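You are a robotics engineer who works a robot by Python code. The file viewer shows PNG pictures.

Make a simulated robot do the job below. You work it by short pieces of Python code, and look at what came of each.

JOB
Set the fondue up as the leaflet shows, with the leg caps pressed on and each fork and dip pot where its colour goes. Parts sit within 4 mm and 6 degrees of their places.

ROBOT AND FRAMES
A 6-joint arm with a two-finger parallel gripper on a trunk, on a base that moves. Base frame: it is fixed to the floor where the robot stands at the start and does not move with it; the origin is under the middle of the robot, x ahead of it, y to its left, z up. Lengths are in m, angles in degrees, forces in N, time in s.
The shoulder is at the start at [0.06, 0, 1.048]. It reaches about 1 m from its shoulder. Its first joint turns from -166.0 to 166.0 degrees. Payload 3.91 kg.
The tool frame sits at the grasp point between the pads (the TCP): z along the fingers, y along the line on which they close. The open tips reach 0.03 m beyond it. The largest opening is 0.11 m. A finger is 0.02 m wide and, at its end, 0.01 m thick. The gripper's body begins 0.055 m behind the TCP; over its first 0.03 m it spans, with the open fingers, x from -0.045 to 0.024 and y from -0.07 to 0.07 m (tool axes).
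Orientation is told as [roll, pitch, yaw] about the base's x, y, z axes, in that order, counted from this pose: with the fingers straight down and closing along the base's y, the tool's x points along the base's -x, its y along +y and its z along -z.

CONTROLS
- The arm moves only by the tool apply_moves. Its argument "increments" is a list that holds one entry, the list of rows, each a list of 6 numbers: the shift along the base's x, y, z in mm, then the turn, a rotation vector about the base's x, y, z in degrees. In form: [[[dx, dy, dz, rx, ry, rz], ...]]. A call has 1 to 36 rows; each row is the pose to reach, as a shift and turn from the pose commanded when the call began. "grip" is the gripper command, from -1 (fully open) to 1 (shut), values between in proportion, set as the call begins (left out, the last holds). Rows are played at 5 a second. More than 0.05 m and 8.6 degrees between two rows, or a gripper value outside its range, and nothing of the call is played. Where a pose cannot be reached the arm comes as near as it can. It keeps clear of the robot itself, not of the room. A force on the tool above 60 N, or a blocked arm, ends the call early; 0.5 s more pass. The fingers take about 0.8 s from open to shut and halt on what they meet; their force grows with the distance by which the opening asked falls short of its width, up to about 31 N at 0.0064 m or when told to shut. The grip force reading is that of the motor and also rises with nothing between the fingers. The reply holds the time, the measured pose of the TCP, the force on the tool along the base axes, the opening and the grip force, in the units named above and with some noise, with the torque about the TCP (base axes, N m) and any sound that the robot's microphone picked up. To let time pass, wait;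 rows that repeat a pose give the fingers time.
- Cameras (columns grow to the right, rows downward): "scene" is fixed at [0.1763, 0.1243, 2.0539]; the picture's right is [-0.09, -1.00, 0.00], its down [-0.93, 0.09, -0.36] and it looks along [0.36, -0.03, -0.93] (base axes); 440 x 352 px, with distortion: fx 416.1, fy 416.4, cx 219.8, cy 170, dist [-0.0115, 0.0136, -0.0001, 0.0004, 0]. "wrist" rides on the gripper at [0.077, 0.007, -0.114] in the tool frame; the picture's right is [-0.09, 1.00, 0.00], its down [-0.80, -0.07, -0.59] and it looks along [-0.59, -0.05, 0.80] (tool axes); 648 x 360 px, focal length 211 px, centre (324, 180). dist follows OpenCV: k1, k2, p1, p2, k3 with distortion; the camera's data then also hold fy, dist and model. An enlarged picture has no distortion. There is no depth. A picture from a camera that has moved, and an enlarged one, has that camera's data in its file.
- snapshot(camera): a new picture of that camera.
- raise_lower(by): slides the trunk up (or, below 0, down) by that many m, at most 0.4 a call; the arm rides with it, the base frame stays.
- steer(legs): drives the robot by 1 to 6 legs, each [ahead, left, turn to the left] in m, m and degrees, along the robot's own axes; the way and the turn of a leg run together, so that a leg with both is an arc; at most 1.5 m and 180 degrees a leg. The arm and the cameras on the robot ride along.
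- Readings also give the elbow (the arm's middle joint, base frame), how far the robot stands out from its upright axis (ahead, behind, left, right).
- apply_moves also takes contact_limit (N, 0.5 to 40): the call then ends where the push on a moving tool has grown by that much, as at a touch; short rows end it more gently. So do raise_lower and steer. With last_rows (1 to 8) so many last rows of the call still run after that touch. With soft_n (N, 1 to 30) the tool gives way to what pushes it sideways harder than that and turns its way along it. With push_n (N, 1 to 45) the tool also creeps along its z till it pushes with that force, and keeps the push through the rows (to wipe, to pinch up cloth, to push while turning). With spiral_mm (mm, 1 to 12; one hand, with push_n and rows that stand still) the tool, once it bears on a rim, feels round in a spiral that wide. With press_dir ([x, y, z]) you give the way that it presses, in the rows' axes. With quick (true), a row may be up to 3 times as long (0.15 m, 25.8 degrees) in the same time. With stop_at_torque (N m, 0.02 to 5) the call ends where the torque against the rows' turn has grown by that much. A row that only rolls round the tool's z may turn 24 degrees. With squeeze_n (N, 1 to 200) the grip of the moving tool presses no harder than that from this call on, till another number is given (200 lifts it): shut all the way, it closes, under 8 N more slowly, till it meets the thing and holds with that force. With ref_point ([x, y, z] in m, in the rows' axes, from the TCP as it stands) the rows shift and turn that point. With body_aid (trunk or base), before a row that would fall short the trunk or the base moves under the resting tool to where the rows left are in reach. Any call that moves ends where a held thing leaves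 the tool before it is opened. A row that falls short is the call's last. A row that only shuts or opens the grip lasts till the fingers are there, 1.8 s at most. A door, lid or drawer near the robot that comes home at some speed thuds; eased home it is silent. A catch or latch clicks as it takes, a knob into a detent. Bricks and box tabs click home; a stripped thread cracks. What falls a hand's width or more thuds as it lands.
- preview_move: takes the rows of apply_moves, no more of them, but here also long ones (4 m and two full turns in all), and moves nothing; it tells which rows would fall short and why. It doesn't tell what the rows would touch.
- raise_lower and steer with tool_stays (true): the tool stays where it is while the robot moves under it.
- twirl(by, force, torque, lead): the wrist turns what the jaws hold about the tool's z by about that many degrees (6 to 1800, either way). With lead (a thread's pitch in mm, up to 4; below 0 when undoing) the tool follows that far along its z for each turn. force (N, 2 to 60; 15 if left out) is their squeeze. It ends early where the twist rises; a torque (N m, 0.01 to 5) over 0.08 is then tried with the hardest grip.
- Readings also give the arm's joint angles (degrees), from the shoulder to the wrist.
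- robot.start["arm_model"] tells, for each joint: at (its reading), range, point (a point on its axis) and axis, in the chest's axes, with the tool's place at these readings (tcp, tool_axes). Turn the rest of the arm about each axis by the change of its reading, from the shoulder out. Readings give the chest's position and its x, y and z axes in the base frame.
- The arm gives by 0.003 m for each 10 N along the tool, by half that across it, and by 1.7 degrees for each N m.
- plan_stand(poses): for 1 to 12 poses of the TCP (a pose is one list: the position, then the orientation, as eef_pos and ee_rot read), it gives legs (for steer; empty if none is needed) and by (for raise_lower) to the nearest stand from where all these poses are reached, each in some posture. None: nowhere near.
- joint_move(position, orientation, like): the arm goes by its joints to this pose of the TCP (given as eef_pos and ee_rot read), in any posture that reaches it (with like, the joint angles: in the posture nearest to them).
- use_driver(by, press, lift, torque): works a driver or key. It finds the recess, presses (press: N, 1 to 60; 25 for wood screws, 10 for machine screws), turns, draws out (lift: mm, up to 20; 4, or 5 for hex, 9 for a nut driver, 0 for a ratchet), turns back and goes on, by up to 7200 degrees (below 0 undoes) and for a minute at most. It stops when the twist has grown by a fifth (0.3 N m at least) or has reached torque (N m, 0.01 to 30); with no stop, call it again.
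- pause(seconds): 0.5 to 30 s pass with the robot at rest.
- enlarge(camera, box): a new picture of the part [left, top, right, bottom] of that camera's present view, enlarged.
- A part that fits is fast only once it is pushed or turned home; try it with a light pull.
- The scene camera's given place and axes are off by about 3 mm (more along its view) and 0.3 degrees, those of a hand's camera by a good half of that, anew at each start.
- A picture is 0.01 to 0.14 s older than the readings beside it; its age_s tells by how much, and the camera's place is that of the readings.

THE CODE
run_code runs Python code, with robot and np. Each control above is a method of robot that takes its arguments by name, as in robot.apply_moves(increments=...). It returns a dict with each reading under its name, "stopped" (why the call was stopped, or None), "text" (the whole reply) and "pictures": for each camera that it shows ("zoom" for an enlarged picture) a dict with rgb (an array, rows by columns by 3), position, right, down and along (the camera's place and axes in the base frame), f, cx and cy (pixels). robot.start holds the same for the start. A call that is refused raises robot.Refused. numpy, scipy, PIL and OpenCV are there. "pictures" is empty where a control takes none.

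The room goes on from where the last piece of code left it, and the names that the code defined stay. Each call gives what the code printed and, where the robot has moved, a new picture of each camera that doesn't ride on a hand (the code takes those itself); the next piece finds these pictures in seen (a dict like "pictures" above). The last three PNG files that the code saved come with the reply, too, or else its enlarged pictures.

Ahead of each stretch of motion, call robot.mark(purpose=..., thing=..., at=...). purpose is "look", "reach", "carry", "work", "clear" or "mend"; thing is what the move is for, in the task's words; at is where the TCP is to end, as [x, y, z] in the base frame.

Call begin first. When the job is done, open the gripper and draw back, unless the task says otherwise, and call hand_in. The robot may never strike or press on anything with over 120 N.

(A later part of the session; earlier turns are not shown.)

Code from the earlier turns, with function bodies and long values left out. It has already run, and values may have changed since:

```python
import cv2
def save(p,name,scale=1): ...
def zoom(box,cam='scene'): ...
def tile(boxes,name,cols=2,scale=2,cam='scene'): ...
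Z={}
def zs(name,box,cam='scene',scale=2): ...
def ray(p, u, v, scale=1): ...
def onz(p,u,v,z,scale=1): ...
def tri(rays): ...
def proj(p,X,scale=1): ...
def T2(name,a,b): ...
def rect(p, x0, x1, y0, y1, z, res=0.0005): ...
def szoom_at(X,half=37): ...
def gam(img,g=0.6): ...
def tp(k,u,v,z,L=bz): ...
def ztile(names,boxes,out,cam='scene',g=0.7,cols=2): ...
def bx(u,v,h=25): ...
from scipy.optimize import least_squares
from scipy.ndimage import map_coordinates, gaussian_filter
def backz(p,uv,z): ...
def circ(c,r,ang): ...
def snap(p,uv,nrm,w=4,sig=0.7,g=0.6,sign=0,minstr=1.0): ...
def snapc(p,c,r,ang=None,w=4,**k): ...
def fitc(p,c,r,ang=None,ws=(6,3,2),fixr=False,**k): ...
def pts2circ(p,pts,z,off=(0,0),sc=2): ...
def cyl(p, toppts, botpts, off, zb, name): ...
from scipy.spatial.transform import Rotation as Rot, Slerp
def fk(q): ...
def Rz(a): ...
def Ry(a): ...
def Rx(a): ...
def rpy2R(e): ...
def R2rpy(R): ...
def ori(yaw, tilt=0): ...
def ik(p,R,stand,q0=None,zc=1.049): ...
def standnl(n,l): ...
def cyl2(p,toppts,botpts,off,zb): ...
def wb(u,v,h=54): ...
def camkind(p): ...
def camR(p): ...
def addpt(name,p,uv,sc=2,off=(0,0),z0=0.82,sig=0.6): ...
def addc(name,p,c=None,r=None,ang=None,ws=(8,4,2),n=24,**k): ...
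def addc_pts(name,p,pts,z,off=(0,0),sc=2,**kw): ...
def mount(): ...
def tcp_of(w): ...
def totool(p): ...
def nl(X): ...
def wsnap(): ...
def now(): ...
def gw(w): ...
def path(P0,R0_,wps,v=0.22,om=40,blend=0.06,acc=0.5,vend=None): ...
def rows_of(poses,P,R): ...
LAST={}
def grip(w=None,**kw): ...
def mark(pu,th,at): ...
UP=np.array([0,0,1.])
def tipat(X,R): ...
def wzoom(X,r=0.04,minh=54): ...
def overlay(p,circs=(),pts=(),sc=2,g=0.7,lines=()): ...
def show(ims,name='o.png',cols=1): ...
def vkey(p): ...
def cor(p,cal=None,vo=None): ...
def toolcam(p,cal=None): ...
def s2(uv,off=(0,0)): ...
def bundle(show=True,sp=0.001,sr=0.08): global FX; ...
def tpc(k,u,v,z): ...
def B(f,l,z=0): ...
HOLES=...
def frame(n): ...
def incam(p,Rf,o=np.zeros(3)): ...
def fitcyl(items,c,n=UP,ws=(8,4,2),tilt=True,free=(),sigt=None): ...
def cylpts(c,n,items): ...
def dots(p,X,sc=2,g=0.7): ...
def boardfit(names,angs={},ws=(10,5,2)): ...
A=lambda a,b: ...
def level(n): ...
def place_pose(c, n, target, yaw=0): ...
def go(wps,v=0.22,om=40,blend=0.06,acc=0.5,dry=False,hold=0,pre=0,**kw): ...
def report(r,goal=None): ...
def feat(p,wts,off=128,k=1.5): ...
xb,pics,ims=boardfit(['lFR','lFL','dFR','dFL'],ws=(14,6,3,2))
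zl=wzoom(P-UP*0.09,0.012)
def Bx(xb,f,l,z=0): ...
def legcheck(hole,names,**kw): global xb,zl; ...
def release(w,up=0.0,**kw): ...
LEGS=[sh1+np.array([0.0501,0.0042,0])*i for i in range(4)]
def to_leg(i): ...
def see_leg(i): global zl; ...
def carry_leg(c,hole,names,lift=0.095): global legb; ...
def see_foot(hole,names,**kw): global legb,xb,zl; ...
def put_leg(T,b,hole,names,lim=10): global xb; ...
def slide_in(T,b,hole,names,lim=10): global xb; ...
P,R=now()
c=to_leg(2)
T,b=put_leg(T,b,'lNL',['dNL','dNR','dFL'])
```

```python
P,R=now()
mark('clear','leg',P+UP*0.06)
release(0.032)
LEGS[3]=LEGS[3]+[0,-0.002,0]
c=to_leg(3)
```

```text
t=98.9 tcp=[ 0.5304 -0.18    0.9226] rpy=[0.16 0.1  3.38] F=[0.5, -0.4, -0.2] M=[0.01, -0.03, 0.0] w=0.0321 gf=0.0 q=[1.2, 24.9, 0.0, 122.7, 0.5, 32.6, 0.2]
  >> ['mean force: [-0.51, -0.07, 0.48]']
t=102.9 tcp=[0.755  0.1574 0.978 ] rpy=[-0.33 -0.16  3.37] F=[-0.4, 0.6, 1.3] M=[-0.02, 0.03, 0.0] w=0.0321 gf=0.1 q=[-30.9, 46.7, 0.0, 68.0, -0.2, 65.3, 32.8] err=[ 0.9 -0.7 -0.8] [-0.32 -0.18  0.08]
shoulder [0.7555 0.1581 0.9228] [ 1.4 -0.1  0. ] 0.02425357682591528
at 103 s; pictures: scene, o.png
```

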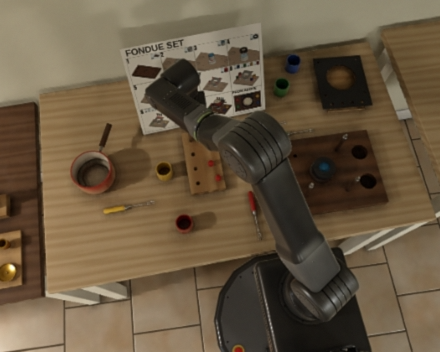

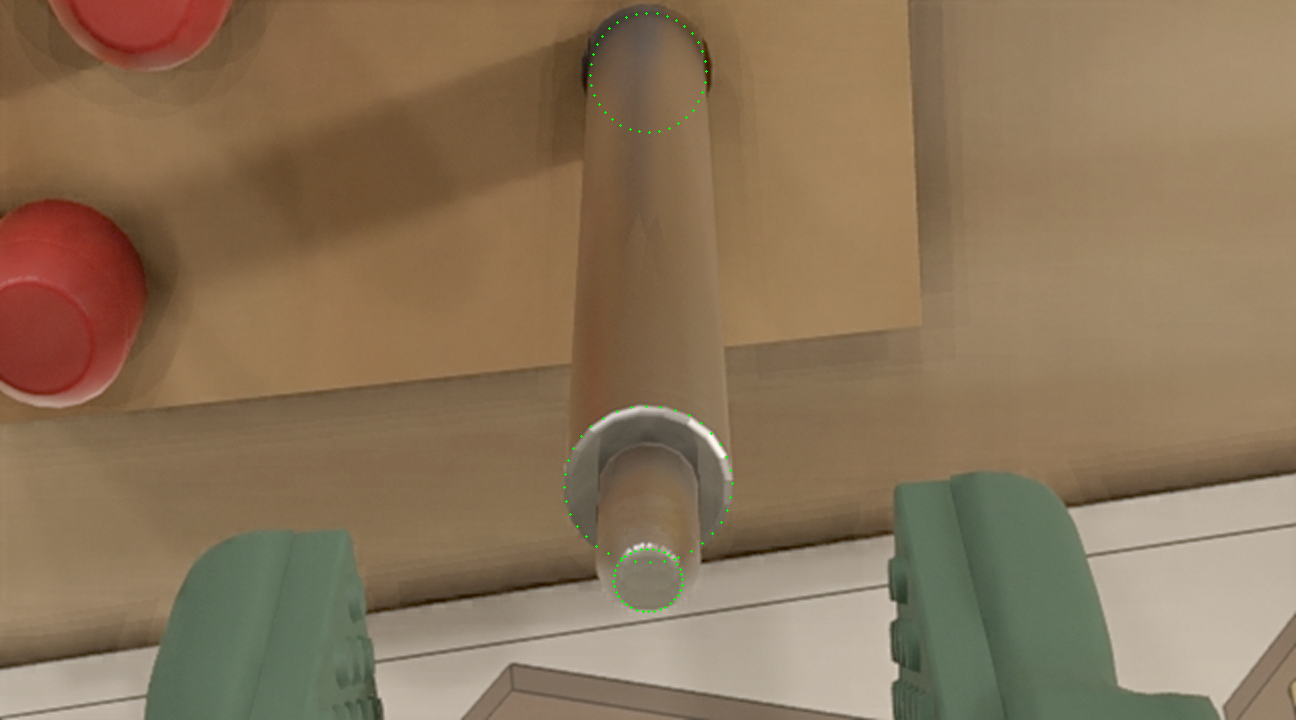

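```python
T,b=carry_leg(c,'lFL',['dFL','dFR'],lift=0.075)
```

```text
t=104.1 tcp=[0.7554 0.159  0.9223] rpy=[ 0.11 -0.09  3.18] F=[-0.4, -0.2, -0.5] M=[0.02, 0.0, 0.0] w=0.0321 gf=0.1 q=[-31.0, 51.1, 0.0, 70.0, 0.2, 58.6, 32.6] err=[0.6 1.  1.5] [ 0.12 -0.09 -0.11]
t=104.9 tcp=[0.7544 0.1589 0.9222] rpy=[0.22 0.04 3.28] F=[-0.1, 0.0, 0.0] M=[0.01, 0.02, -0.01] w=0.011 gf=31.2 q=[-30.9, 51.1, 0.0, 70.0, 0.2, 58.7, 32.6]
  >> ['mean force: [0.13, -0.31, -0.01]']
t=108.9 tcp=[ 0.6642 -0.1697  0.945 ] rpy=[0.11 0.05 3.29] F=[-0.8, -0.4, -1.2] M=[-0.01, -0.01, -0.02] w=0.011 gf=30.6 q=[1.2, 33.1, 0.0, 100.5, 0.3, 46.3, 0.4] err=[-0.9  1.4 -2.2] [ 0.11  0.06 -0.  ]
board [ 0.601  -0.2423  0.8266  3.2357] d [-0.04  0.48  0.49] -0.05 res 0.093
foot in tool [  0.47  -0.17 115.1 ] 0.032 hole local [-0.53  0.8   0.  ] 0.102 foot-hole mm [-0.98  0.18  3.34] tilt [-0.06  0.11]
at 109 s; pictures: scene, o.png
```

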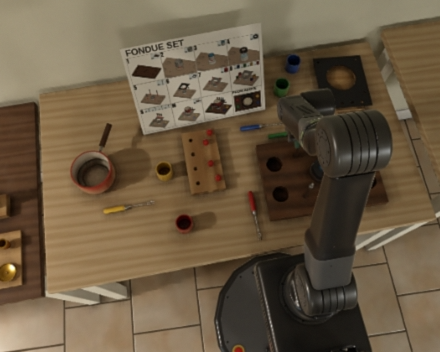

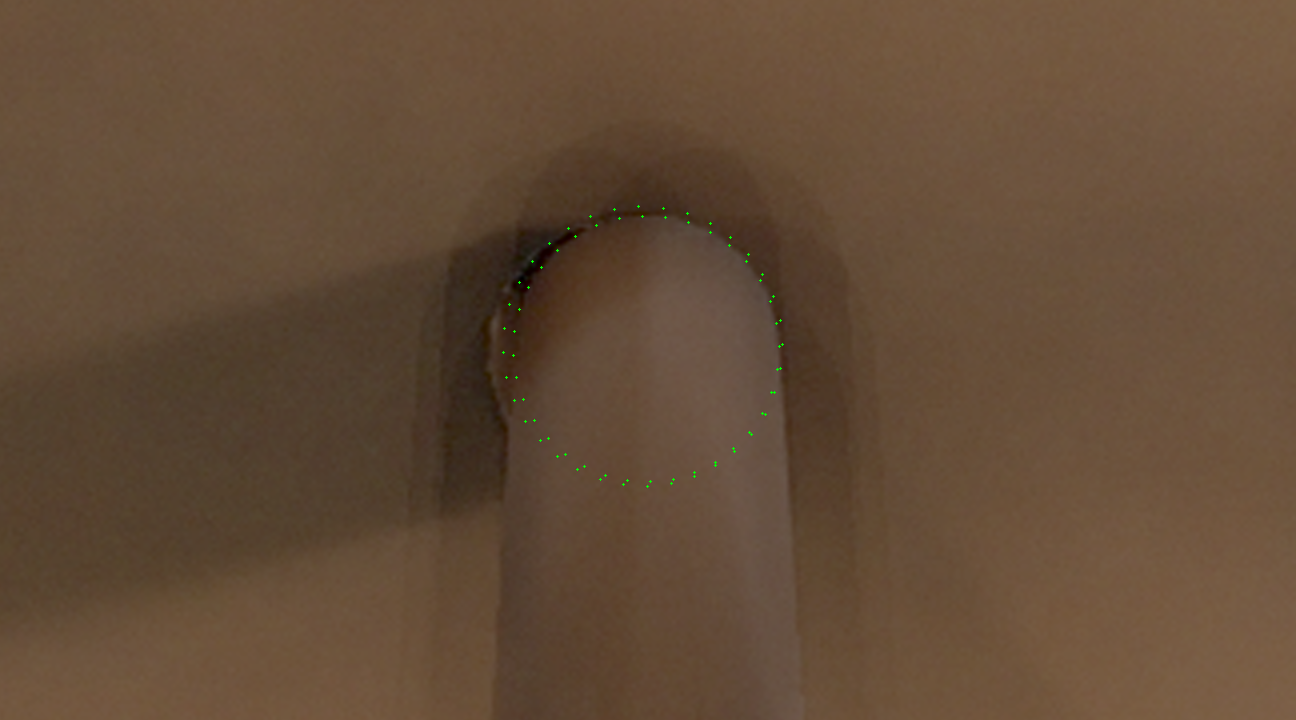

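```python
T=Bx(xb,*HOLES['lFL'][:2]);b=backz(cor(zl),proj(cor(zl),b),T[2]+0.0008)[0];print((b-T)*1000)
mark('carry','leg',LAST['P']-UP*0.02)
T,b=slide_in(T,b,'lFL',['dFL','dFR'])
```

```text
[-0.6774  0.9579  0.8   ]
t=111.0 tcp=[ 0.6648 -0.1712  0.9239] rpy=[-0.05  0.06  3.27] F=[0.2, 0.6, 1.5] M=[0.06, -0.01, -0.02] w=0.011 gf=31.5 q=[1.3, 35.8, 0.0, 101.1, 0.1, 43.1, 0.5]
board [ 0.6003 -0.2427  0.827   3.2487] d [-0.75  0.11  0.92] -0.04 res 0.101
foot-hole [  0.63  -0.56 -20.73]
at 111 s; pictures: scene, o.png
```

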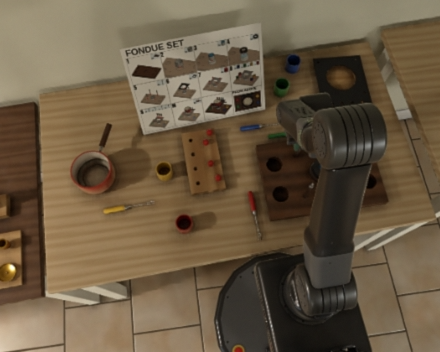

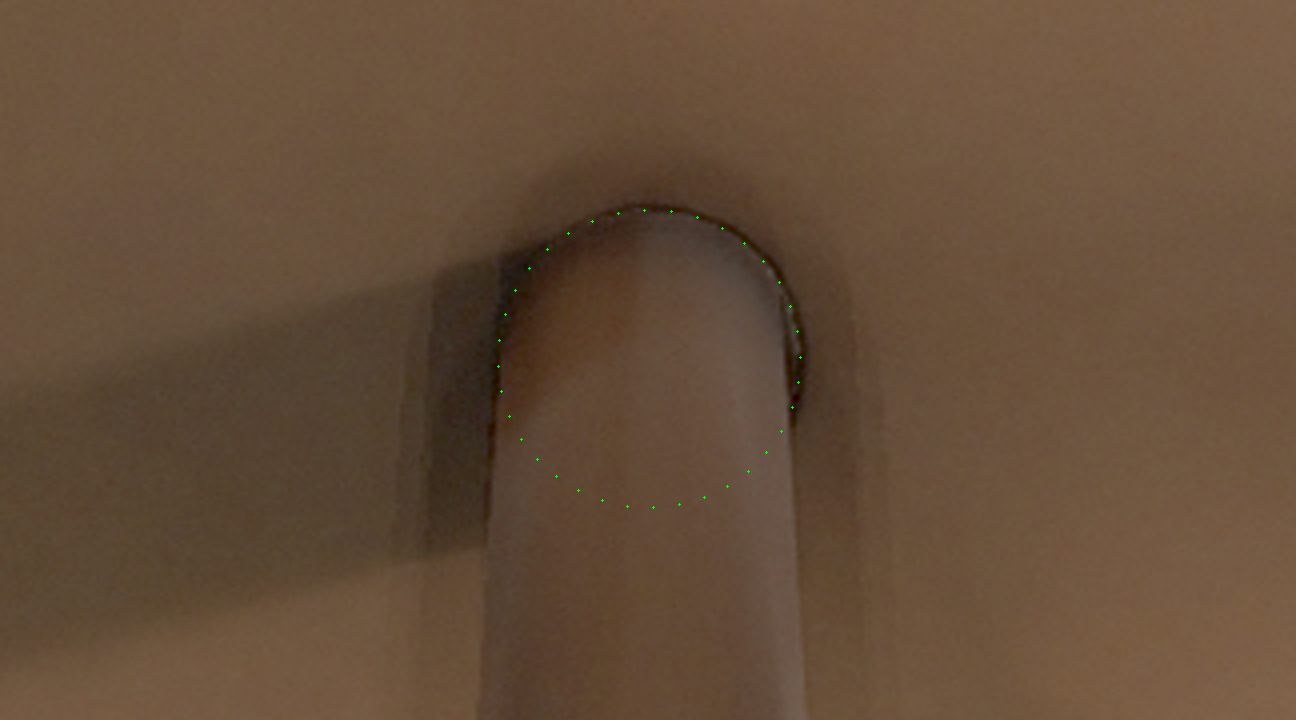

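```python
k=2592/2576
p1,p2,v1=cor(Z['plate1']),cor(Z['plate2']),cor(Z['v1'])
def T3(a,b):
    X,e=tri([ray(a[0],a[1],a[2],2),ray(b[0],b[1],b[2],2)]);return X,np.round(e[0]*1000,1)
print(T3((p2,1022-880,361),(v1,972*k,294*k)),T3((p2,1560.5-880,317.5),(v1,378*k,303*k)),T3((p1,647.5,176.5),(v1,798*k,624*k)))
for zp in [0.823,0.8255,0.828]:
    h=[onz(p1,128,216,zp,2),onz(p1,647.5,176.5,zp,2),onz(p1,762.5,632,zp,2),onz(p1,224.5,675,zp,2)]
    print(zp,np.mean(h,0),[round(np.linalg.norm(h[i]-h[(i+1)%4])*1000,1) for i in range(4)])
zp=0.8255
h=[onz(p1,128,216,zp,2),onz(p1,647.5,176.5,zp,2),onz(p1,762.5,632,zp,2),onz(p1,224.5,675,zp,2)]
PC=np.mean(h,0);e=h[3]+h[2]-h[0]-h[1];PY=np.degrees(np.arctan2(e[1],e[0]));print(PC,PY)  # PY: direction toward the fork row
loc=lambda X:(Rz(-PY)@(X-PC)*1000).round(1)
for nm,(p,u,v) in dict(c1=(p1,53,169),c2=(p1,698,118),c3=(p2,1671-880,487),c4=(p2,989-880,545),f1=(p2,1116-880,475),f2=(p2,1252-880,464),f3=(p2,1387-880,453),f4=(p2,1523-880,442)).items(): print(nm,loc(onz(p,u,v,zp,2)))
c,r=pts2circ(p1,[(240,410),(420,252),(640,430),(460,596)],zp);print(fitc(p1,c,r,ws=(3,2))[:3],loc(c))
print(fitc(p1,h[1],0.0045,ws=(2,2))[:3],fitc(p2,onz(p2,1252-880,464,zp,2),0.0057,ws=(2,2))[:3])
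# thickness and rest
c3=onz(p2,1671-880,487,zp,2);o,d=ray(v1,107*k,156*k,2);print('corner top',tri([(o,d),(c3,UP)]));o,d=ray(v1,127*k,142*k,2);print('corner bottom',tri([(o,d),(c3,UP)]))
print('rest',T3((p2,1058-880,580),(v1,890*k,68*k)),T3((p2,1090-880,553),(v1,850*k,96*k)))
```

```text
(array([ 0.8756, -0.309 ,  0.826 ]), np.float64(0.0)) (array([ 0.8752, -0.445 ,  0.8262]), np.float64(0.0)) (array([ 1.0108, -0.4447,  0.8268]), np.float64(0.2))
0.823 [ 0.9454 -0.3784  0.823 ] [np.float64(136.0), np.float64(136.2), np.float64(136.3), np.float64(136.3)]
0.8255 [ 0.9438 -0.3774  0.8255] [np.float64(135.7), np.float64(135.9), np.float64(136.0), np.float64(136.1)]
0.828 [ 0.9422 -0.3764  0.828 ] [np.float64(135.4), np.float64(135.6), np.float64(135.8), np.float64(135.8)]
[ 0.9438 -0.3774  0.8255] 179.86567954436217
c1 [-84.1 -84.6   0. ]
c2 [-84.5  84.7   0. ]
c3 [117.9  84.8   0. ]
c4 [118.5 -85.7   0. ]
f1 [102.  -50.9   0. ]
f2 [102.1 -16.9   0. ]
f3 [102.1  17.    0. ]
f4 [102.1  51.1   0. ]
(array([ 0.9436, -0.3772,  0.8255]), np.float64(0.05043865196345569), 0.18416802885416056) [ 0.2 -0.1  0. ]
(array([ 1.0115, -0.4454,  0.8255]), np.float64(0.00441414601234206), 0.061382929848943515) (array([ 0.8417, -0.3603,  0.8255]), np.float64(0.005636538171358862), 0.0631542026484455)
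corner top (array([ 0.8257, -0.4619,  0.8259]), [3.5092756418067227e-06, 3.5092756417508516e-06])
corner bottom (array([ 0.8257, -0.4619,  0.8222]), [7.140931297834602e-05, 7.140931297828346e-05])
rest (array([ 0.8261, -0.314 ,  0.8037]), np.float64(0.4)) (array([ 0.8305, -0.3219,  0.8079]), np.float64(0.2))
at 111 s; pictures: none, as the robot has not moved
```

```python
PC=np.array([0.9435,-0.3772,0.826])
P,R=now()
mark('clear','leg',P+UP*0.06)
release(0.032)
Rp=ori(PY-90)
G=tipat(PC+Rz(PY)@[0.0838,0,0]-UP*0.011,Rp);Hh=G+UP*0.04
mark('reach','top plate',G)
wps=[(P+UP*0.085,None,0.03),(Hh+[-0.03,0.03,0.09],ori(PY-100),0.06),(Hh,Rp)]
go(wps,dry=True)
go(wps,grip=gw(0.09))
save(LAST['w'],'w.png',2)
```

```text
t=111.7 tcp=[ 0.6656 -0.1718  0.9226] rpy=[-0.01  0.09  3.37] F=[0.4, 1.2, -0.7] M=[0.03, 0.02, -0.03] w=0.0322 gf=0.0 q=[1.4, 35.9, 0.0, 101.2, 0.1, 43.0, 0.4]
  >> ['mean force: [0.13, 0.93, 1.08]']
16 every row is in reach
t=115.8 tcp=[ 0.8616 -0.3774  0.8838] rpy=[ 0.17  0.16 89.7 ] F=[0.5, -0.6, 0.5] M=[0.01, -0.02, 0.02] w=0.0902 gf=0.1 q=[20.8, 62.4, 0.0, 53.3, -0.3, 64.3, -105.2] err=[ 1.9 -0.4 -1.2] [-0.16  0.17 -0.17]
at 116 s; pictures: scene, w.png
```

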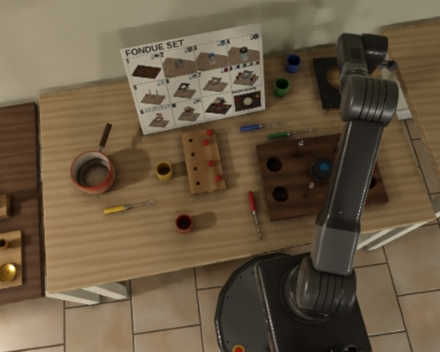

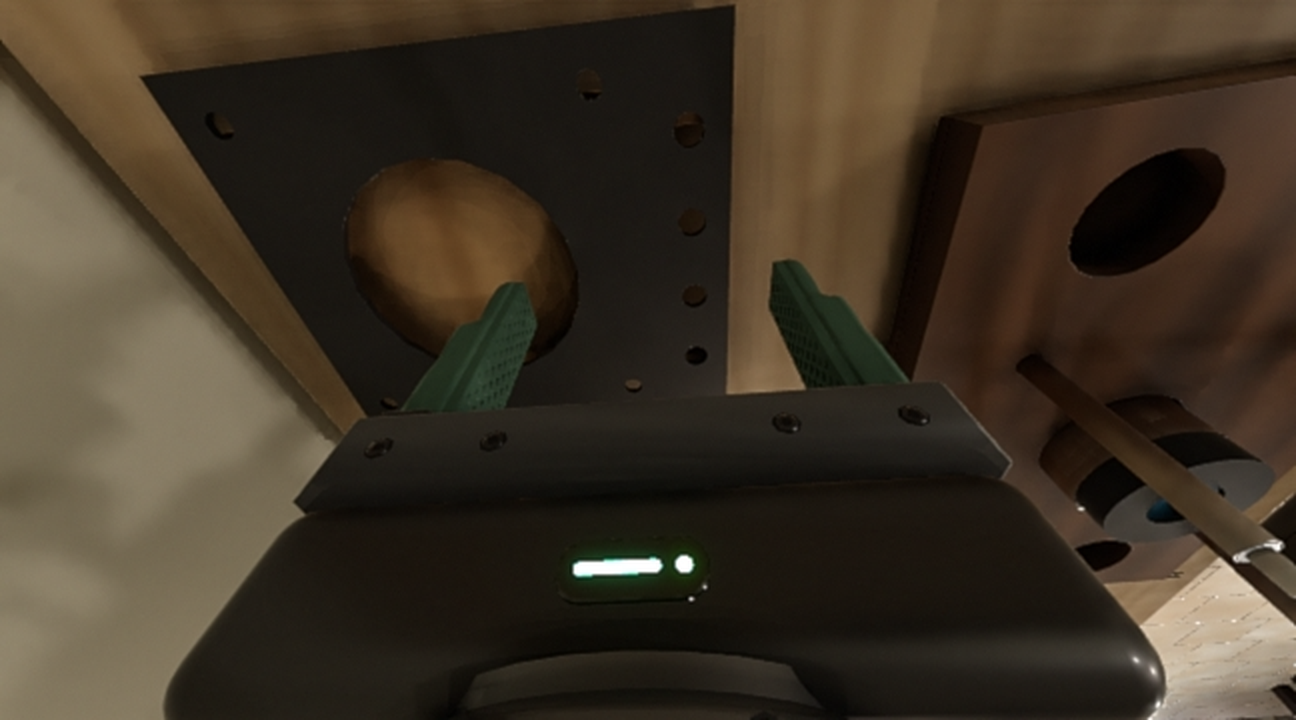

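```python
PH=[(.068,.068,.0045),(.068,-.068,.0045),(-.068,.068,.0045),(-.068,-.068,.0045)]+[(.102,y,.0058) for y in (-.051,-.017,.017,.051)]
def plate_contour():
    Pp=[];Nn=[];Gp=[]
    for g,(x,y,r) in enumerate(PH):
        for a in np.radians(np.arange(0,360,15.)): Pp.append([x+r*np.cos(a),y+r*np.sin(a)]);Nn.append([-np.cos(a),-np.sin(a)]);Gp.append(g)
    for t in np.linspace(-.08,.08,33):
        Pp+= [[PEND,t],[-.085,t]];Nn+=[[1,0],[-1,0]];Gp+=[8,9]
    for t in np.linspace(-.08,.113,40):
        Pp+= [[t,.085],[t,-.085]];Nn+=[[0,1],[0,-1]];Gp+=[10,11]
    return np.array(Pp),np.array(Nn,float),np.array(Gp)
PEND=0.1185
def gripmask(w):
    # True where the gripper hides the view in the full wrist picture
    im=w['rgb'].astype(int);m=(im[...,1]-im[...,0]>8)&(im[...,1]>35)&(np.arange(360)[:,None]>120)&(abs(np.arange(648)-325)[None,:]<170)
    m=m.astype(np.uint8);cv2.fillPoly(m,[np.array([(178,207),(472,188),(507,230),(585,330),(585,360),(78,360),(80,340),(146,250)])],1)
    return cv2.dilate(m,np.ones((5,5),np.uint8))>0
def planefit(Pp,Nn,Gp,c,Rm,th,ws=(12,6,3,2),pics=None,skip=(),tilt=True):
    w=wsnap();cw=cor(w);gm=gripmask(w);cam=cw['position']
    def world(c,Rm):
        X=c+np.c_[Pp,0*Pp[:,0]]@Rm.T;Nw=np.c_[Nn,0*Nn[:,0]]@Rm.T
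        return X,Nw
    X,Nw=world(c,Rm);dz=np.where(((cam-X)*Nw).sum(1)>0,-th,0.)
    uv=proj(cw,X+np.outer(dz,Rm[:,2]));ok=(uv[:,0]>3)&(uv[:,0]<644)&(uv[:,1]>3)&(uv[:,1]<356)&((X-cam)@cw['along']>0.02)&~np.isin(Gp,skip)
    ok[ok]=~gm[uv[ok,1].round().astype(int),uv[ok,0].round().astype(int)]
    if pics is None:
        pics=[];left=ok.copy()
        while left.any() and len(pics)<14:
            i=np.where(left)[0];cnt=[(left&(abs(uv[:,0]-uv[j,0])<60)&(abs(uv[:,1]-uv[j,1])<30)).sum() for j in i];j=i[int(np.argmax(cnt))]
            if max(cnt)<4: break
            sel=left&(abs(uv[:,0]-uv[j,0])<60)&(abs(uv[:,1]-uv[j,1])<30)
            pics.append((cor(zoom(wb(uv[j,0],uv[j,1],72),'wrist')),np.where(sel)[0]));left&=~sel
    for wd in ws:
        X,Nw=world(c,Rm);X=X+np.outer(dz,Rm[:,2]);D=[]
        for p,idx in pics:
            u=proj(p,X[idx]);tn=np.cross(Rm[:,2],Nw[idx]);t=proj(p,X[idx]+tn*1e-4)-u;n=np.stack([t[:,1],-t[:,0]],1);n/=np.linalg.norm(n,axis=1)[:,None]
            for k_,i in enumerate(idx): pass
            e,s=snap2(p,u,n,wd);g=s>2.0;D.append((p,idx[g],e[g],n[g]))
        def f(x):
            R_=Rot.from_rotvec(x[3:]).as_matrix()@Rm;X,_=world(c+x[:3],R_);X=X+np.outer(dz,R_[:,2])
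            return np.concatenate([((proj(p,X[i])-e)*n).sum(1) for p,i,e,n in D if len(i)]+[R_[:2,2]/(0.05 if tilt else 1e-5)])
        s=least_squares(f,np.zeros(6),x_scale=[1e-3]*3+[1e-2]*3,loss='cauchy',f_scale=2.0 if wd>5 else 0.7)
        c=c+s.x[:3];Rm=Rot.from_rotvec(s.x[3:]).as_matrix()@Rm
    gi=np.concatenate([Gp[i] for p,i,e,n in D]);rs=s.fun[:-2]
    print('plate',c,'yaw',np.degrees(np.arctan2(Rm[1,0],Rm[0,0])).round(2),'tilt',np.degrees(Rm[:2,2]).round(2),{int(g):round(float(np.median(np.abs(rs[gi==g]))),1) for g in np.unique(gi)})
    X,_=world(c,Rm);X=X+np.outer(dz,Rm[:,2])
    return c,Rm,X[ok],pics
def snap2(p,uv,nrm,w,sig=0.8,g=0.6):
    img=p.get('_g')
    if img is None: img=p['_g']=gaussian_filter(255*(p['rgb']/255.0)**g,(sig,sig,0))
    t=np.arange(-w-1,w+1.01,0.25);P=uv[:,None,:]+t[None,:,None]*nrm[:,None,:];H,W=img.shape[:2]
    ok=(P[...,0].min(1)>1)&(P[...,0].max(1)<W-2)&(P[...,1].min(1)>1)&(P[...,1].max(1)<H-2)
    V=np.stack([map_coordinates(img[...,k],[P[...,1],P[...,0]],order=1,mode='nearest') for k in range(3)],-1)
    G=gaussian_filter(np.linalg.norm(V[:,4:]-V[:,:-4],axis=-1),(0,1.5));tt=t[2:-2];i=G.argmax(1);s=G.max(1)
    ok&=(i>0)&(i<len(tt)-1);ii=np.clip(i,1,len(tt)-2);k=np.arange(len(i));a,b,c=G[k,ii-1],G[k,ii],G[k,ii+1]
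    off=tt[ii]+0.25*0.5*(a-c)/np.minimum(a-2*b+c,-1e-9)
    return uv+off[:,None]*nrm,np.where(ok,s,0)
Pp,Nn,Gp=plate_contour()
pc,pR,Xs,pics=planefit(Pp,Nn,Gp,PC.copy(),Rz(PY),0.004)
show([dots(p,Xs,sc=1) for p,_ in pics[:8]],cols=2)
```

```text
plate [ 0.9441 -0.3767  0.8241] yaw 179.98 tilt [ 0.09 -0.07] {0: 0.5, 1: 0.6, 2: 0.7, 3: 0.7, 4: 0.2, 5: 0.3, 6: 0.3, 7: 0.5, 9: 0.1, 10: 0.1}
at 116 s; pictures: o.png
```

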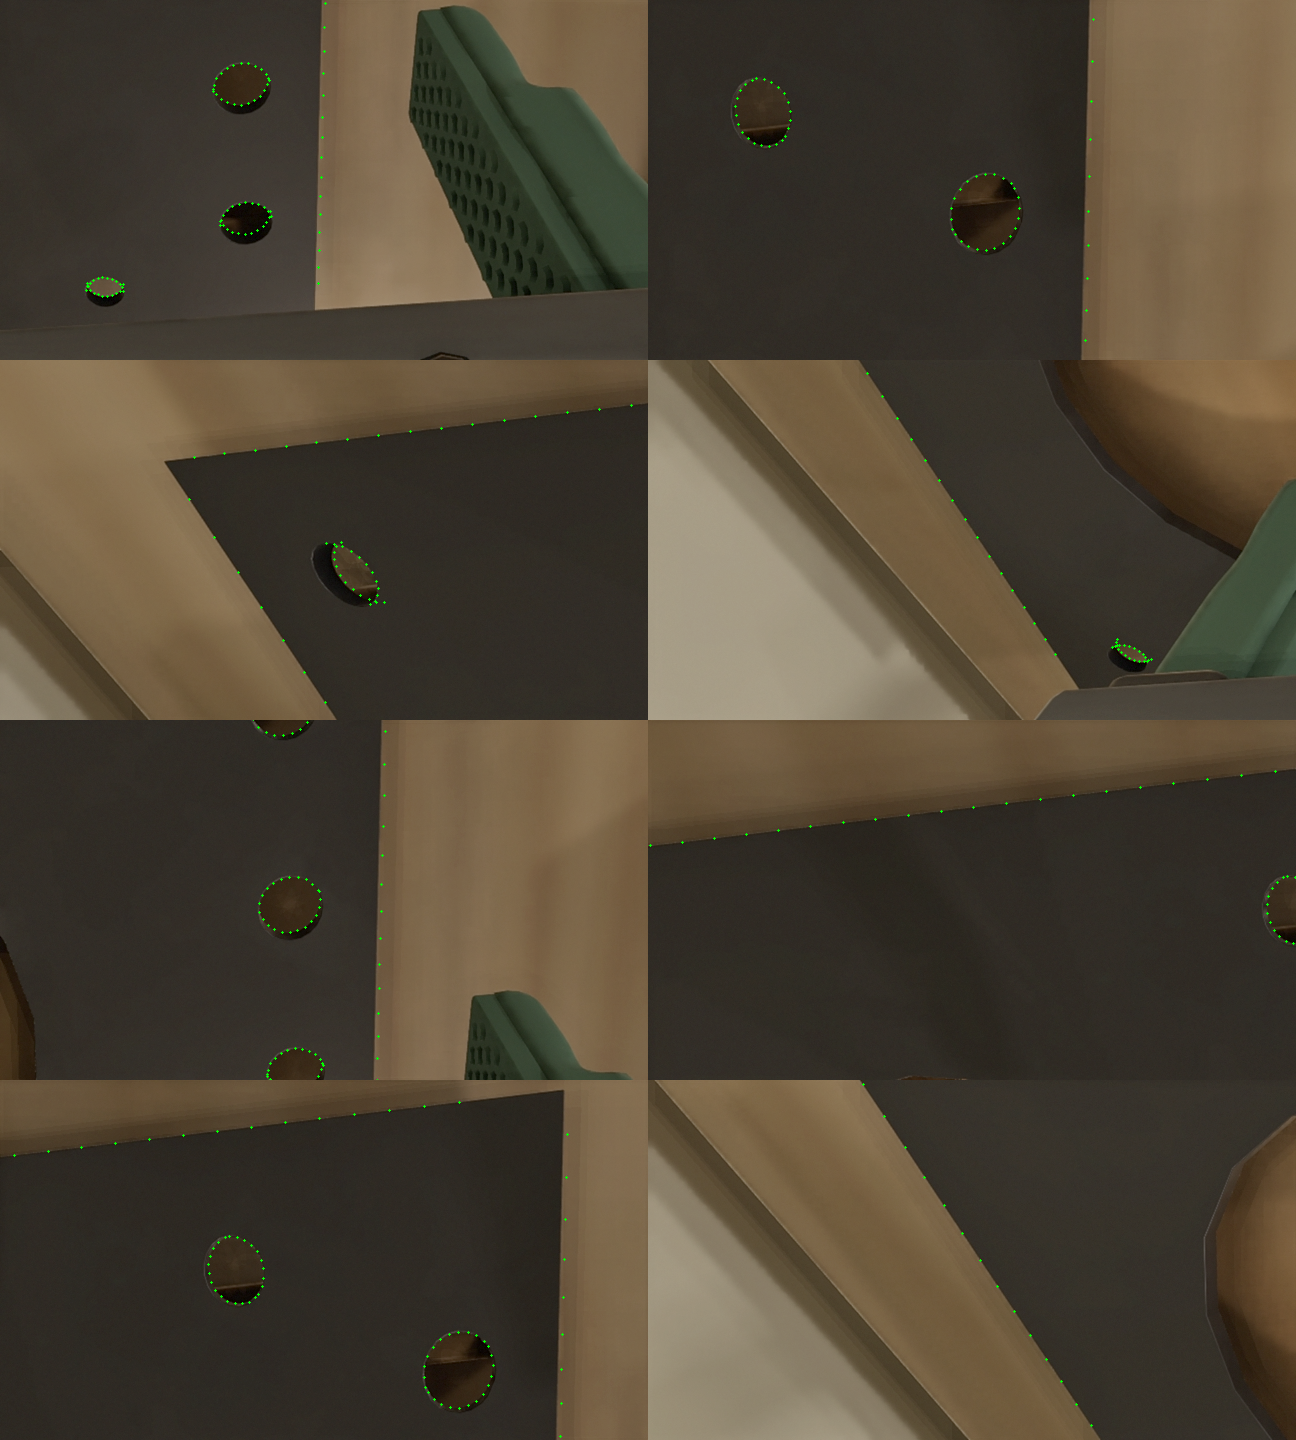

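```python
PEND=0.118;Pp,Nn,Gp=plate_contour()
PY=179.95;Rp=ori(PY-90)
G=tipat(pc+Rz(PY)@[0.0838,0,0]-UP*0.0115,Rp)
mark('reach','top plate',G)
go([(G,Rp)],v=0.1)
grip(None)
P,R=now();pc1,pR1,Xs,pics=planefit(Pp,Nn,Gp,pc,pR,0.004)
pl_t=R.T@(pc1-P);pl_R=R.T@pR1;print(pl_t)
mark('carry','top plate',B(0.0838,0,0.12))
go([(P+UP*0.05,None)],v=0.12)
P,R=now();pc2,pR2,Xs,pics=planefit(Pp,Nn,Gp,P+R@pl_t,R@pl_R,0.004)
pl_t=R.T@(pc2-P);pl_R=R.T@pR2;print(pl_t)
save(LAST['w'],'w.png',2)
```

```text
t=117.1 tcp=[ 0.8584 -0.3766  0.8442] rpy=[-0.15 -0.19 89.86] F=[-0.7, 0.3, -1.0] M=[-0.02, 0.0, -0.03] w=0.0902 gf=0.1 q=[21.0, 65.2, 0.0, 54.9, 0.2, 59.7, -105.8] err=[-1.9 -0.   1.6] [ 0.19 -0.16 -0.09]
t=118.6 tcp=[ 0.8583 -0.3767  0.8431] rpy=[-0.16 -0.29 89.82] F=[0.1, 0.3, 0.6] M=[0.07, 0.23, -0.04] w=0.0666 gf=31.2 q=[20.9, 65.3, 0.0, 54.6, 0.2, 59.9, -105.8]
  >> ['mean force: [-0.17, -0.17, 0.12]']
plate [ 0.9429 -0.3776  0.8242] yaw 179.82 tilt [ 0.02 -0.1 ] {0: 0.5, 2: 0.8, 5: 0.3, 6: 0.2, 7: 0.5, 8: 0.9, 9: 0.1, 10: 0.1}
[ 0.0008 -0.0846  0.0192]
t=119.8 tcp=[ 0.86   -0.376   0.8925] rpy=[ 0.22 -0.35 89.93] F=[0.9, -0.3, -3.0] M=[0.02, 0.18, -0.01] w=0.0666 gf=31.0 q=[20.8, 61.4, 0.0, 53.8, 0.2, 65.0, -105.6] err=[ 1.8  0.6 -0.6] [0.07 0.38 0.11]
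plate [ 0.9446 -0.3768  0.8729] yaw 179.94 tilt [ 0.36 -0.15] {0: 0.4, 2: 0.5, 5: 0.9, 6: 0.5, 7: 0.5, 8: 0.3, 9: 0.1, 10: 0.1}
[ 0.0008 -0.0846  0.0193]
at 120 s; pictures: scene, w.png
```

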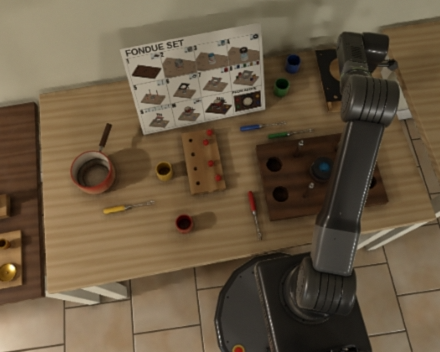

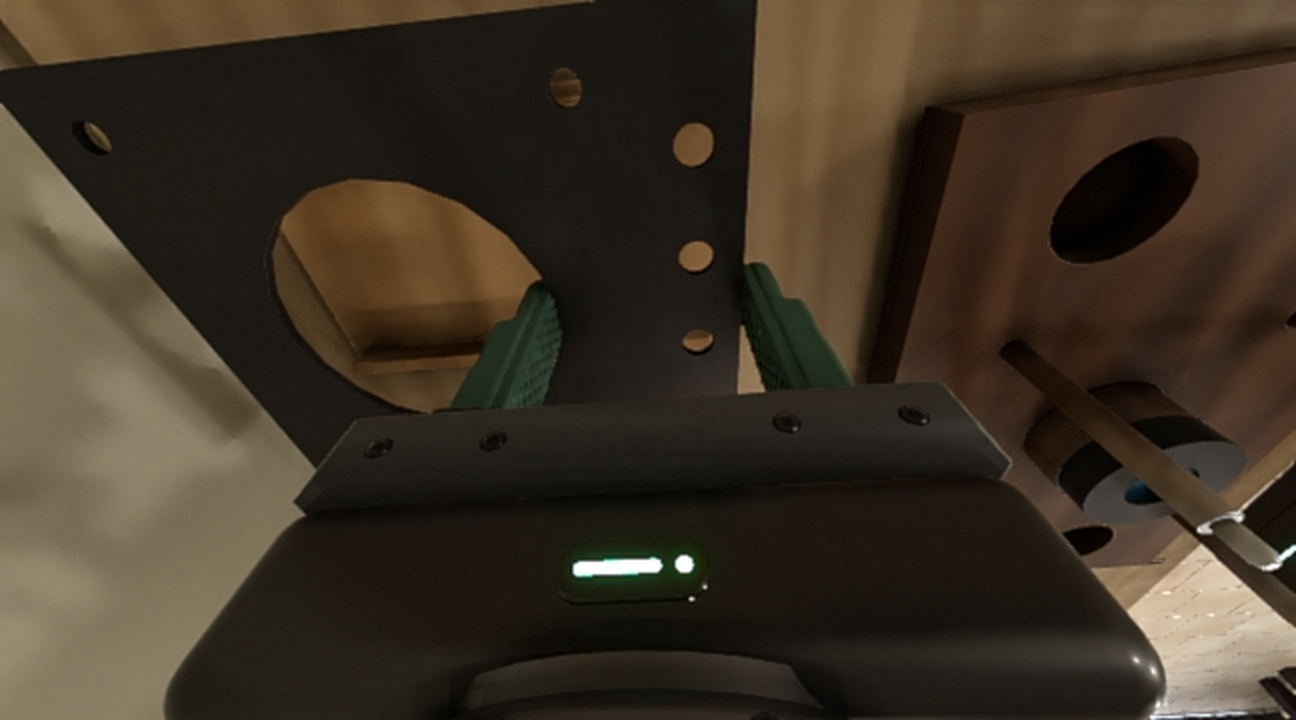

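```python
BC=np.array([0.6014,-0.2428,0.8263]);BY=3.28
zz=zoom(bx(318,163,42));zf=wzoom(B(.068,-.068,0.105),0.02)
tips=[B(*HOLES[n][:2],0.1125) for n in ['lFL','lFR','lNL','lNR']]
show([overlay(zz,[np.r_[t-UP*0.015,0.006] for t in tips]+[np.r_[t[:2],BC[2],0.0065] for t in tips],tips),overlay(zf,[np.r_[tips[1]-UP*0.015,0.006],np.r_[tips[1],0.0023]])])
```

```text
at 120 s; pictures: o.png
```

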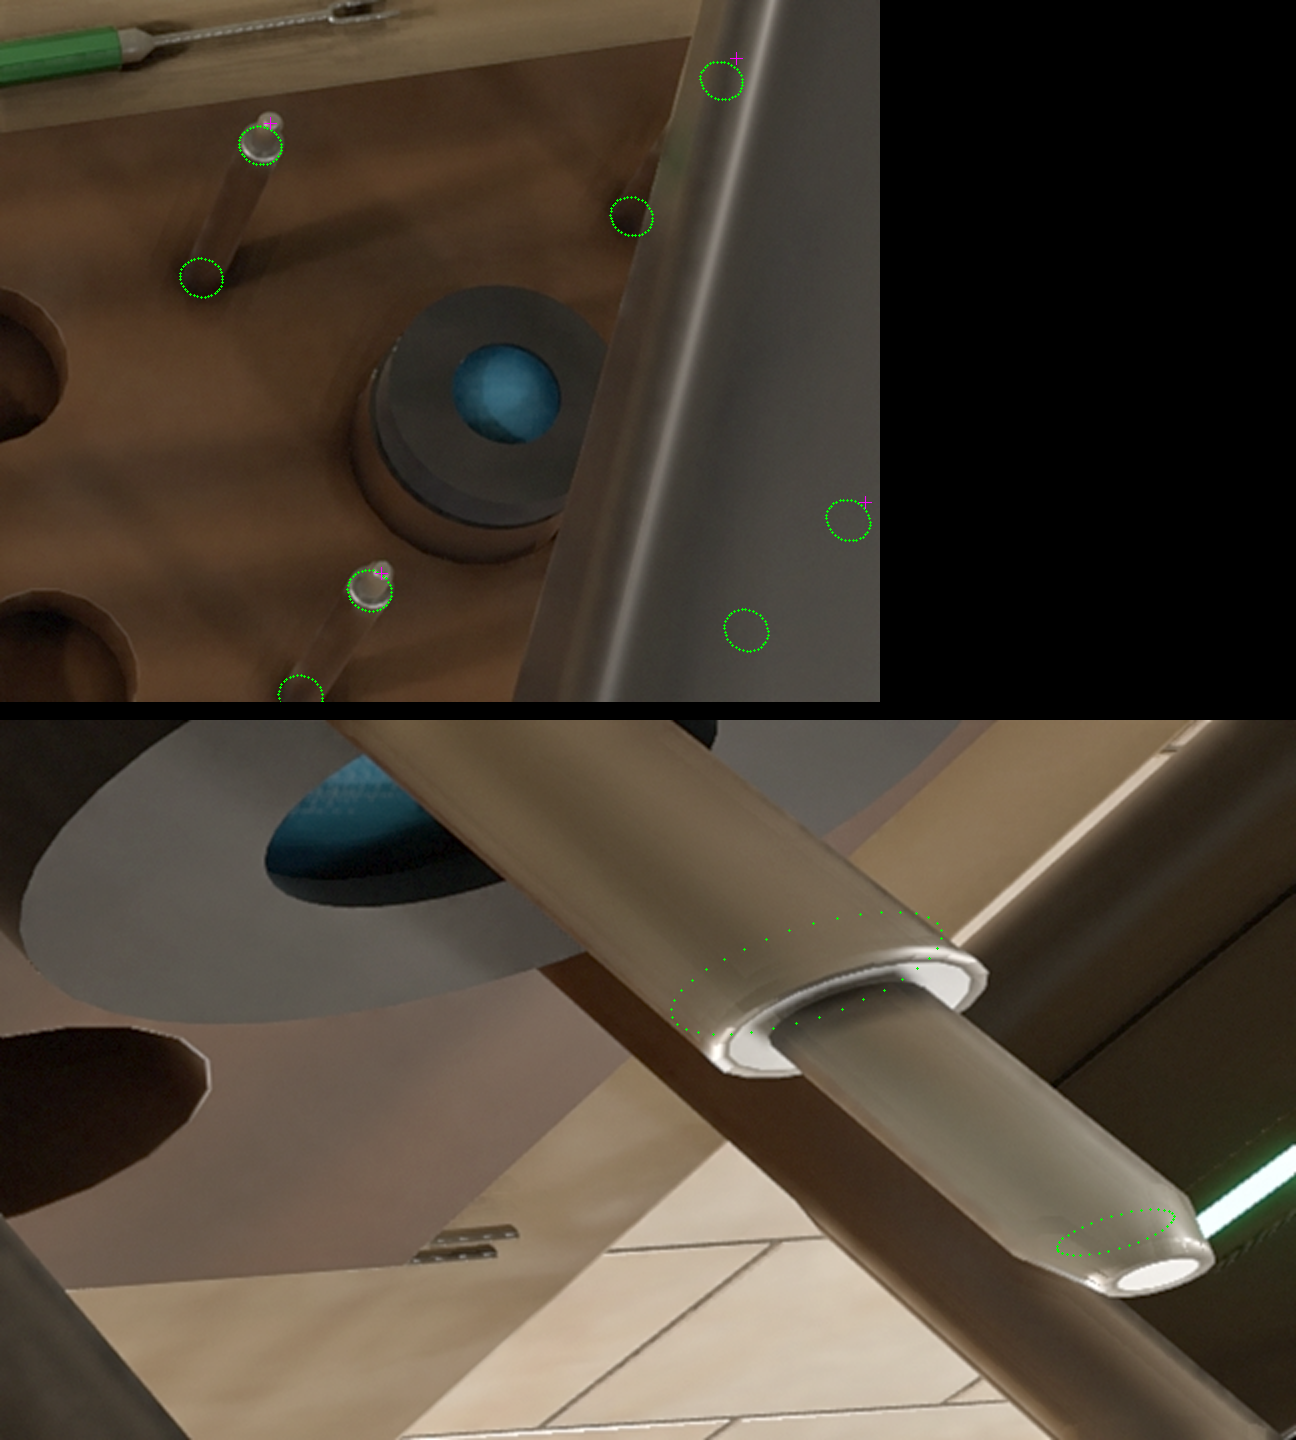

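```python
def plate_pose(xb,h):
    Rt=Rz(xb[3])@pl_R.T
    return xb[:3]+UP*h-Rt@pl_t,Rt
P,R=now()
Hp,Rt=plate_pose(np.r_[BC,BY],0.124)
mark('carry','top plate',Hp-UP*0.02)
wps=[(P+[-0.01,0,0.11],Rz(-12)@R,0.05),(Hp+UP*0.035,Rt,0.03),(Hp,Rt)]
ps=go(wps,dry=True)
for p,r_ in ps[::3]:
    c_=p+r_@pl_t;Rm=r_@pl_R;cs=np.array([c_+Rm@[x,y,-.004] for x in(-.085,.118) for y in (-.085,.085)]);print(p,R2rpy(r_)[2].round(0),cs.min(0),cs.max(0))
```

```text
27 every row is in reach
[ 0.8592 -0.376   0.9018] 89.0 [ 0.8241 -0.4649  0.8775] [ 1.0303 -0.2911  0.8792]
[ 0.8473 -0.3732  0.9951] 75.0 [ 0.7933 -0.499   0.9707] [ 1.0327 -0.2832  0.9724]
[ 0.8249 -0.355   1.0028] 53.0 [ 0.7464 -0.5259  0.9786] [ 1.0108 -0.2677  0.9801]
[ 0.8018 -0.3356  1.0031] 30.0 [ 0.7107 -0.5254  0.979 ] [ 0.9587 -0.265   0.9802]
[ 0.7787 -0.3163  1.0033] 6.0 [ 0.6898 -0.4943  0.9794] [ 0.8811 -0.2738  0.9805]
[ 0.7556 -0.297   1.0036] -17.0 [ 0.6243 -0.4837  0.9798] [ 0.8459 -0.2401  0.9808]
[ 0.7325 -0.2776  1.0039] -40.0 [ 0.5577 -0.4617  0.9803] [ 0.8184 -0.1969  0.981 ]
[ 0.7094 -0.2583  1.0041] -63.0 [ 0.5193 -0.4099  0.9808] [ 0.7771 -0.1667  0.9812]
[ 0.6876 -0.24    0.998 ] -85.0 [ 0.5112 -0.3384  0.9749] [ 0.7279 -0.1518  0.9749]
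at 120 s; pictures: scene
```

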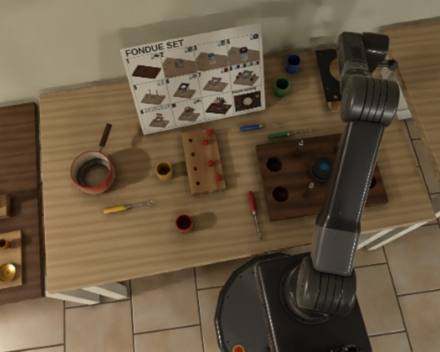

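```python
go(wps)
save(LAST['w'],'w.png',2)
P,R=now();pc2,pR2,Xs,pics=planefit(Pp,Nn,Gp,P+R@pl_t,R@pl_R,0.004)
pl_t=R.T@(pc2-P);pl_R=R.T@pR2;print(pl_t)
zf=wzoom(B(.068,.068,0.114),0.008)
show([dots(zf,np.vstack([Xs,circ(B(.068,.068,0.114),0.0023,A(0,360)[::5])]))])
```

```text
t=125.8 tcp=[ 0.6832 -0.2376  0.9692] rpy=[ -0.77  -0.09 -86.4 ] F=[-0.3, -0.7, -2.8] M=[-0.03, -0.2, 0.0] w=0.0666 gf=31.2 q=[10.0, 33.6, 0.0, 93.9, -0.1, 53.1, 81.6] err=[-2.8  1.2 -0.2] [0.08 0.64 0.32]
plate [ 0.5984 -0.2421  0.9511] yaw 3.59 tilt [ 0.65 -0.15] {0: 0.5, 2: 0.9, 5: 0.6, 6: 0.5, 7: 0.5, 8: 0.2, 9: 0.2, 10: 1.3}
[ 0.0008 -0.0847  0.0192]
at 126 s; pictures: scene, w.png, o.png
```

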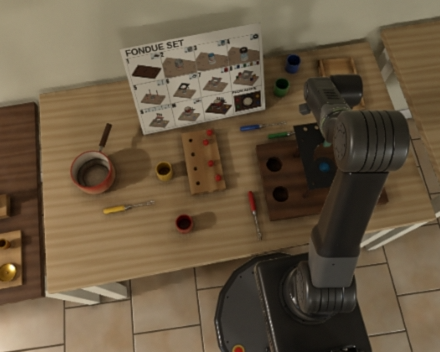

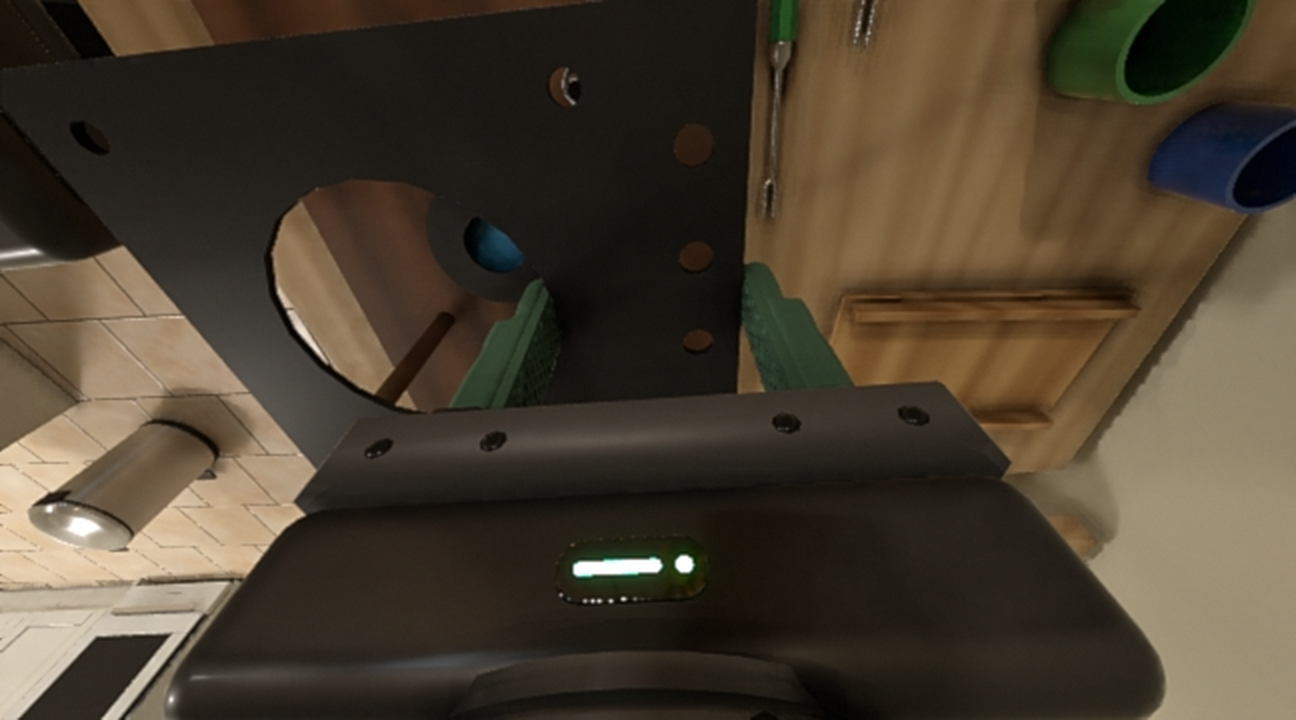

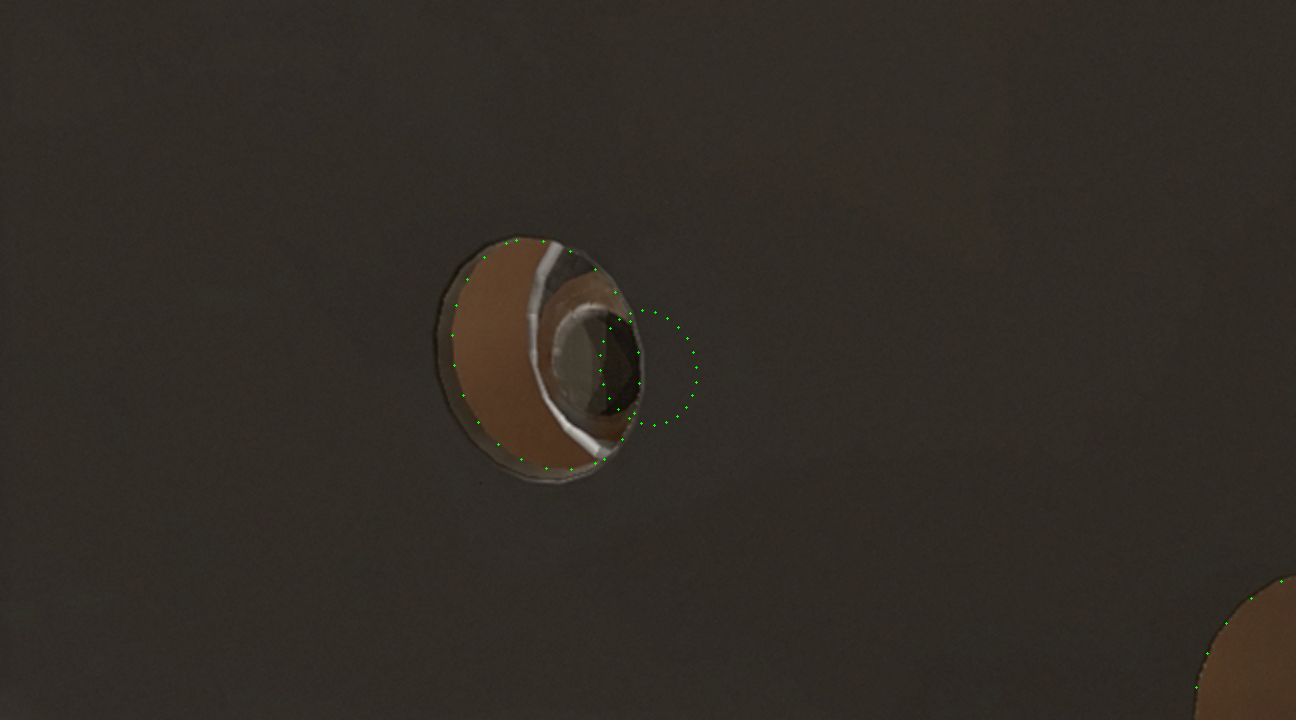

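```python
def pinfit(n,h=0.114):
    z=wzoom(B(*HOLES[n][:2],h),0.008);return z
pin,r_=pts2circ(cor(zf),[(552,355),(590,304),(600,415),(565,320),(565,395)],BC[2]+0.114);print(pin,r_,(pin-B(.068,.068,.114))*1000)
hole=pc2+pR2@[.068,.068,-.004];print('hole-pin',(hole-pin)*1000)
zz=zoom(bx(310,158,40));zn=wzoom(B(-.068,-.068,0.01),0.02)
X=pc2+np.c_[Pp,0*Pp[:,0]]@pR2.T
sh=pin-B(.068,.068,.114)
show([dots(zz,X),overlay(zn,[np.r_[B(-.068,-.068,0)+sh,0.0065],np.r_[B(-.068,-.068,0.04)+sh,0.006]],lines=[(B(-.125,-.185,0)+sh,B(-.125,0.1,0)+sh)],g=0.5)])
```

```text
[ 0.6631 -0.1707  0.9403] 0.0022322858535007957 [-2.2923  0.3513  0.    ]
hole-pin [-1.1146  0.6692  6.319 ]
at 126 s; pictures: o.png
```

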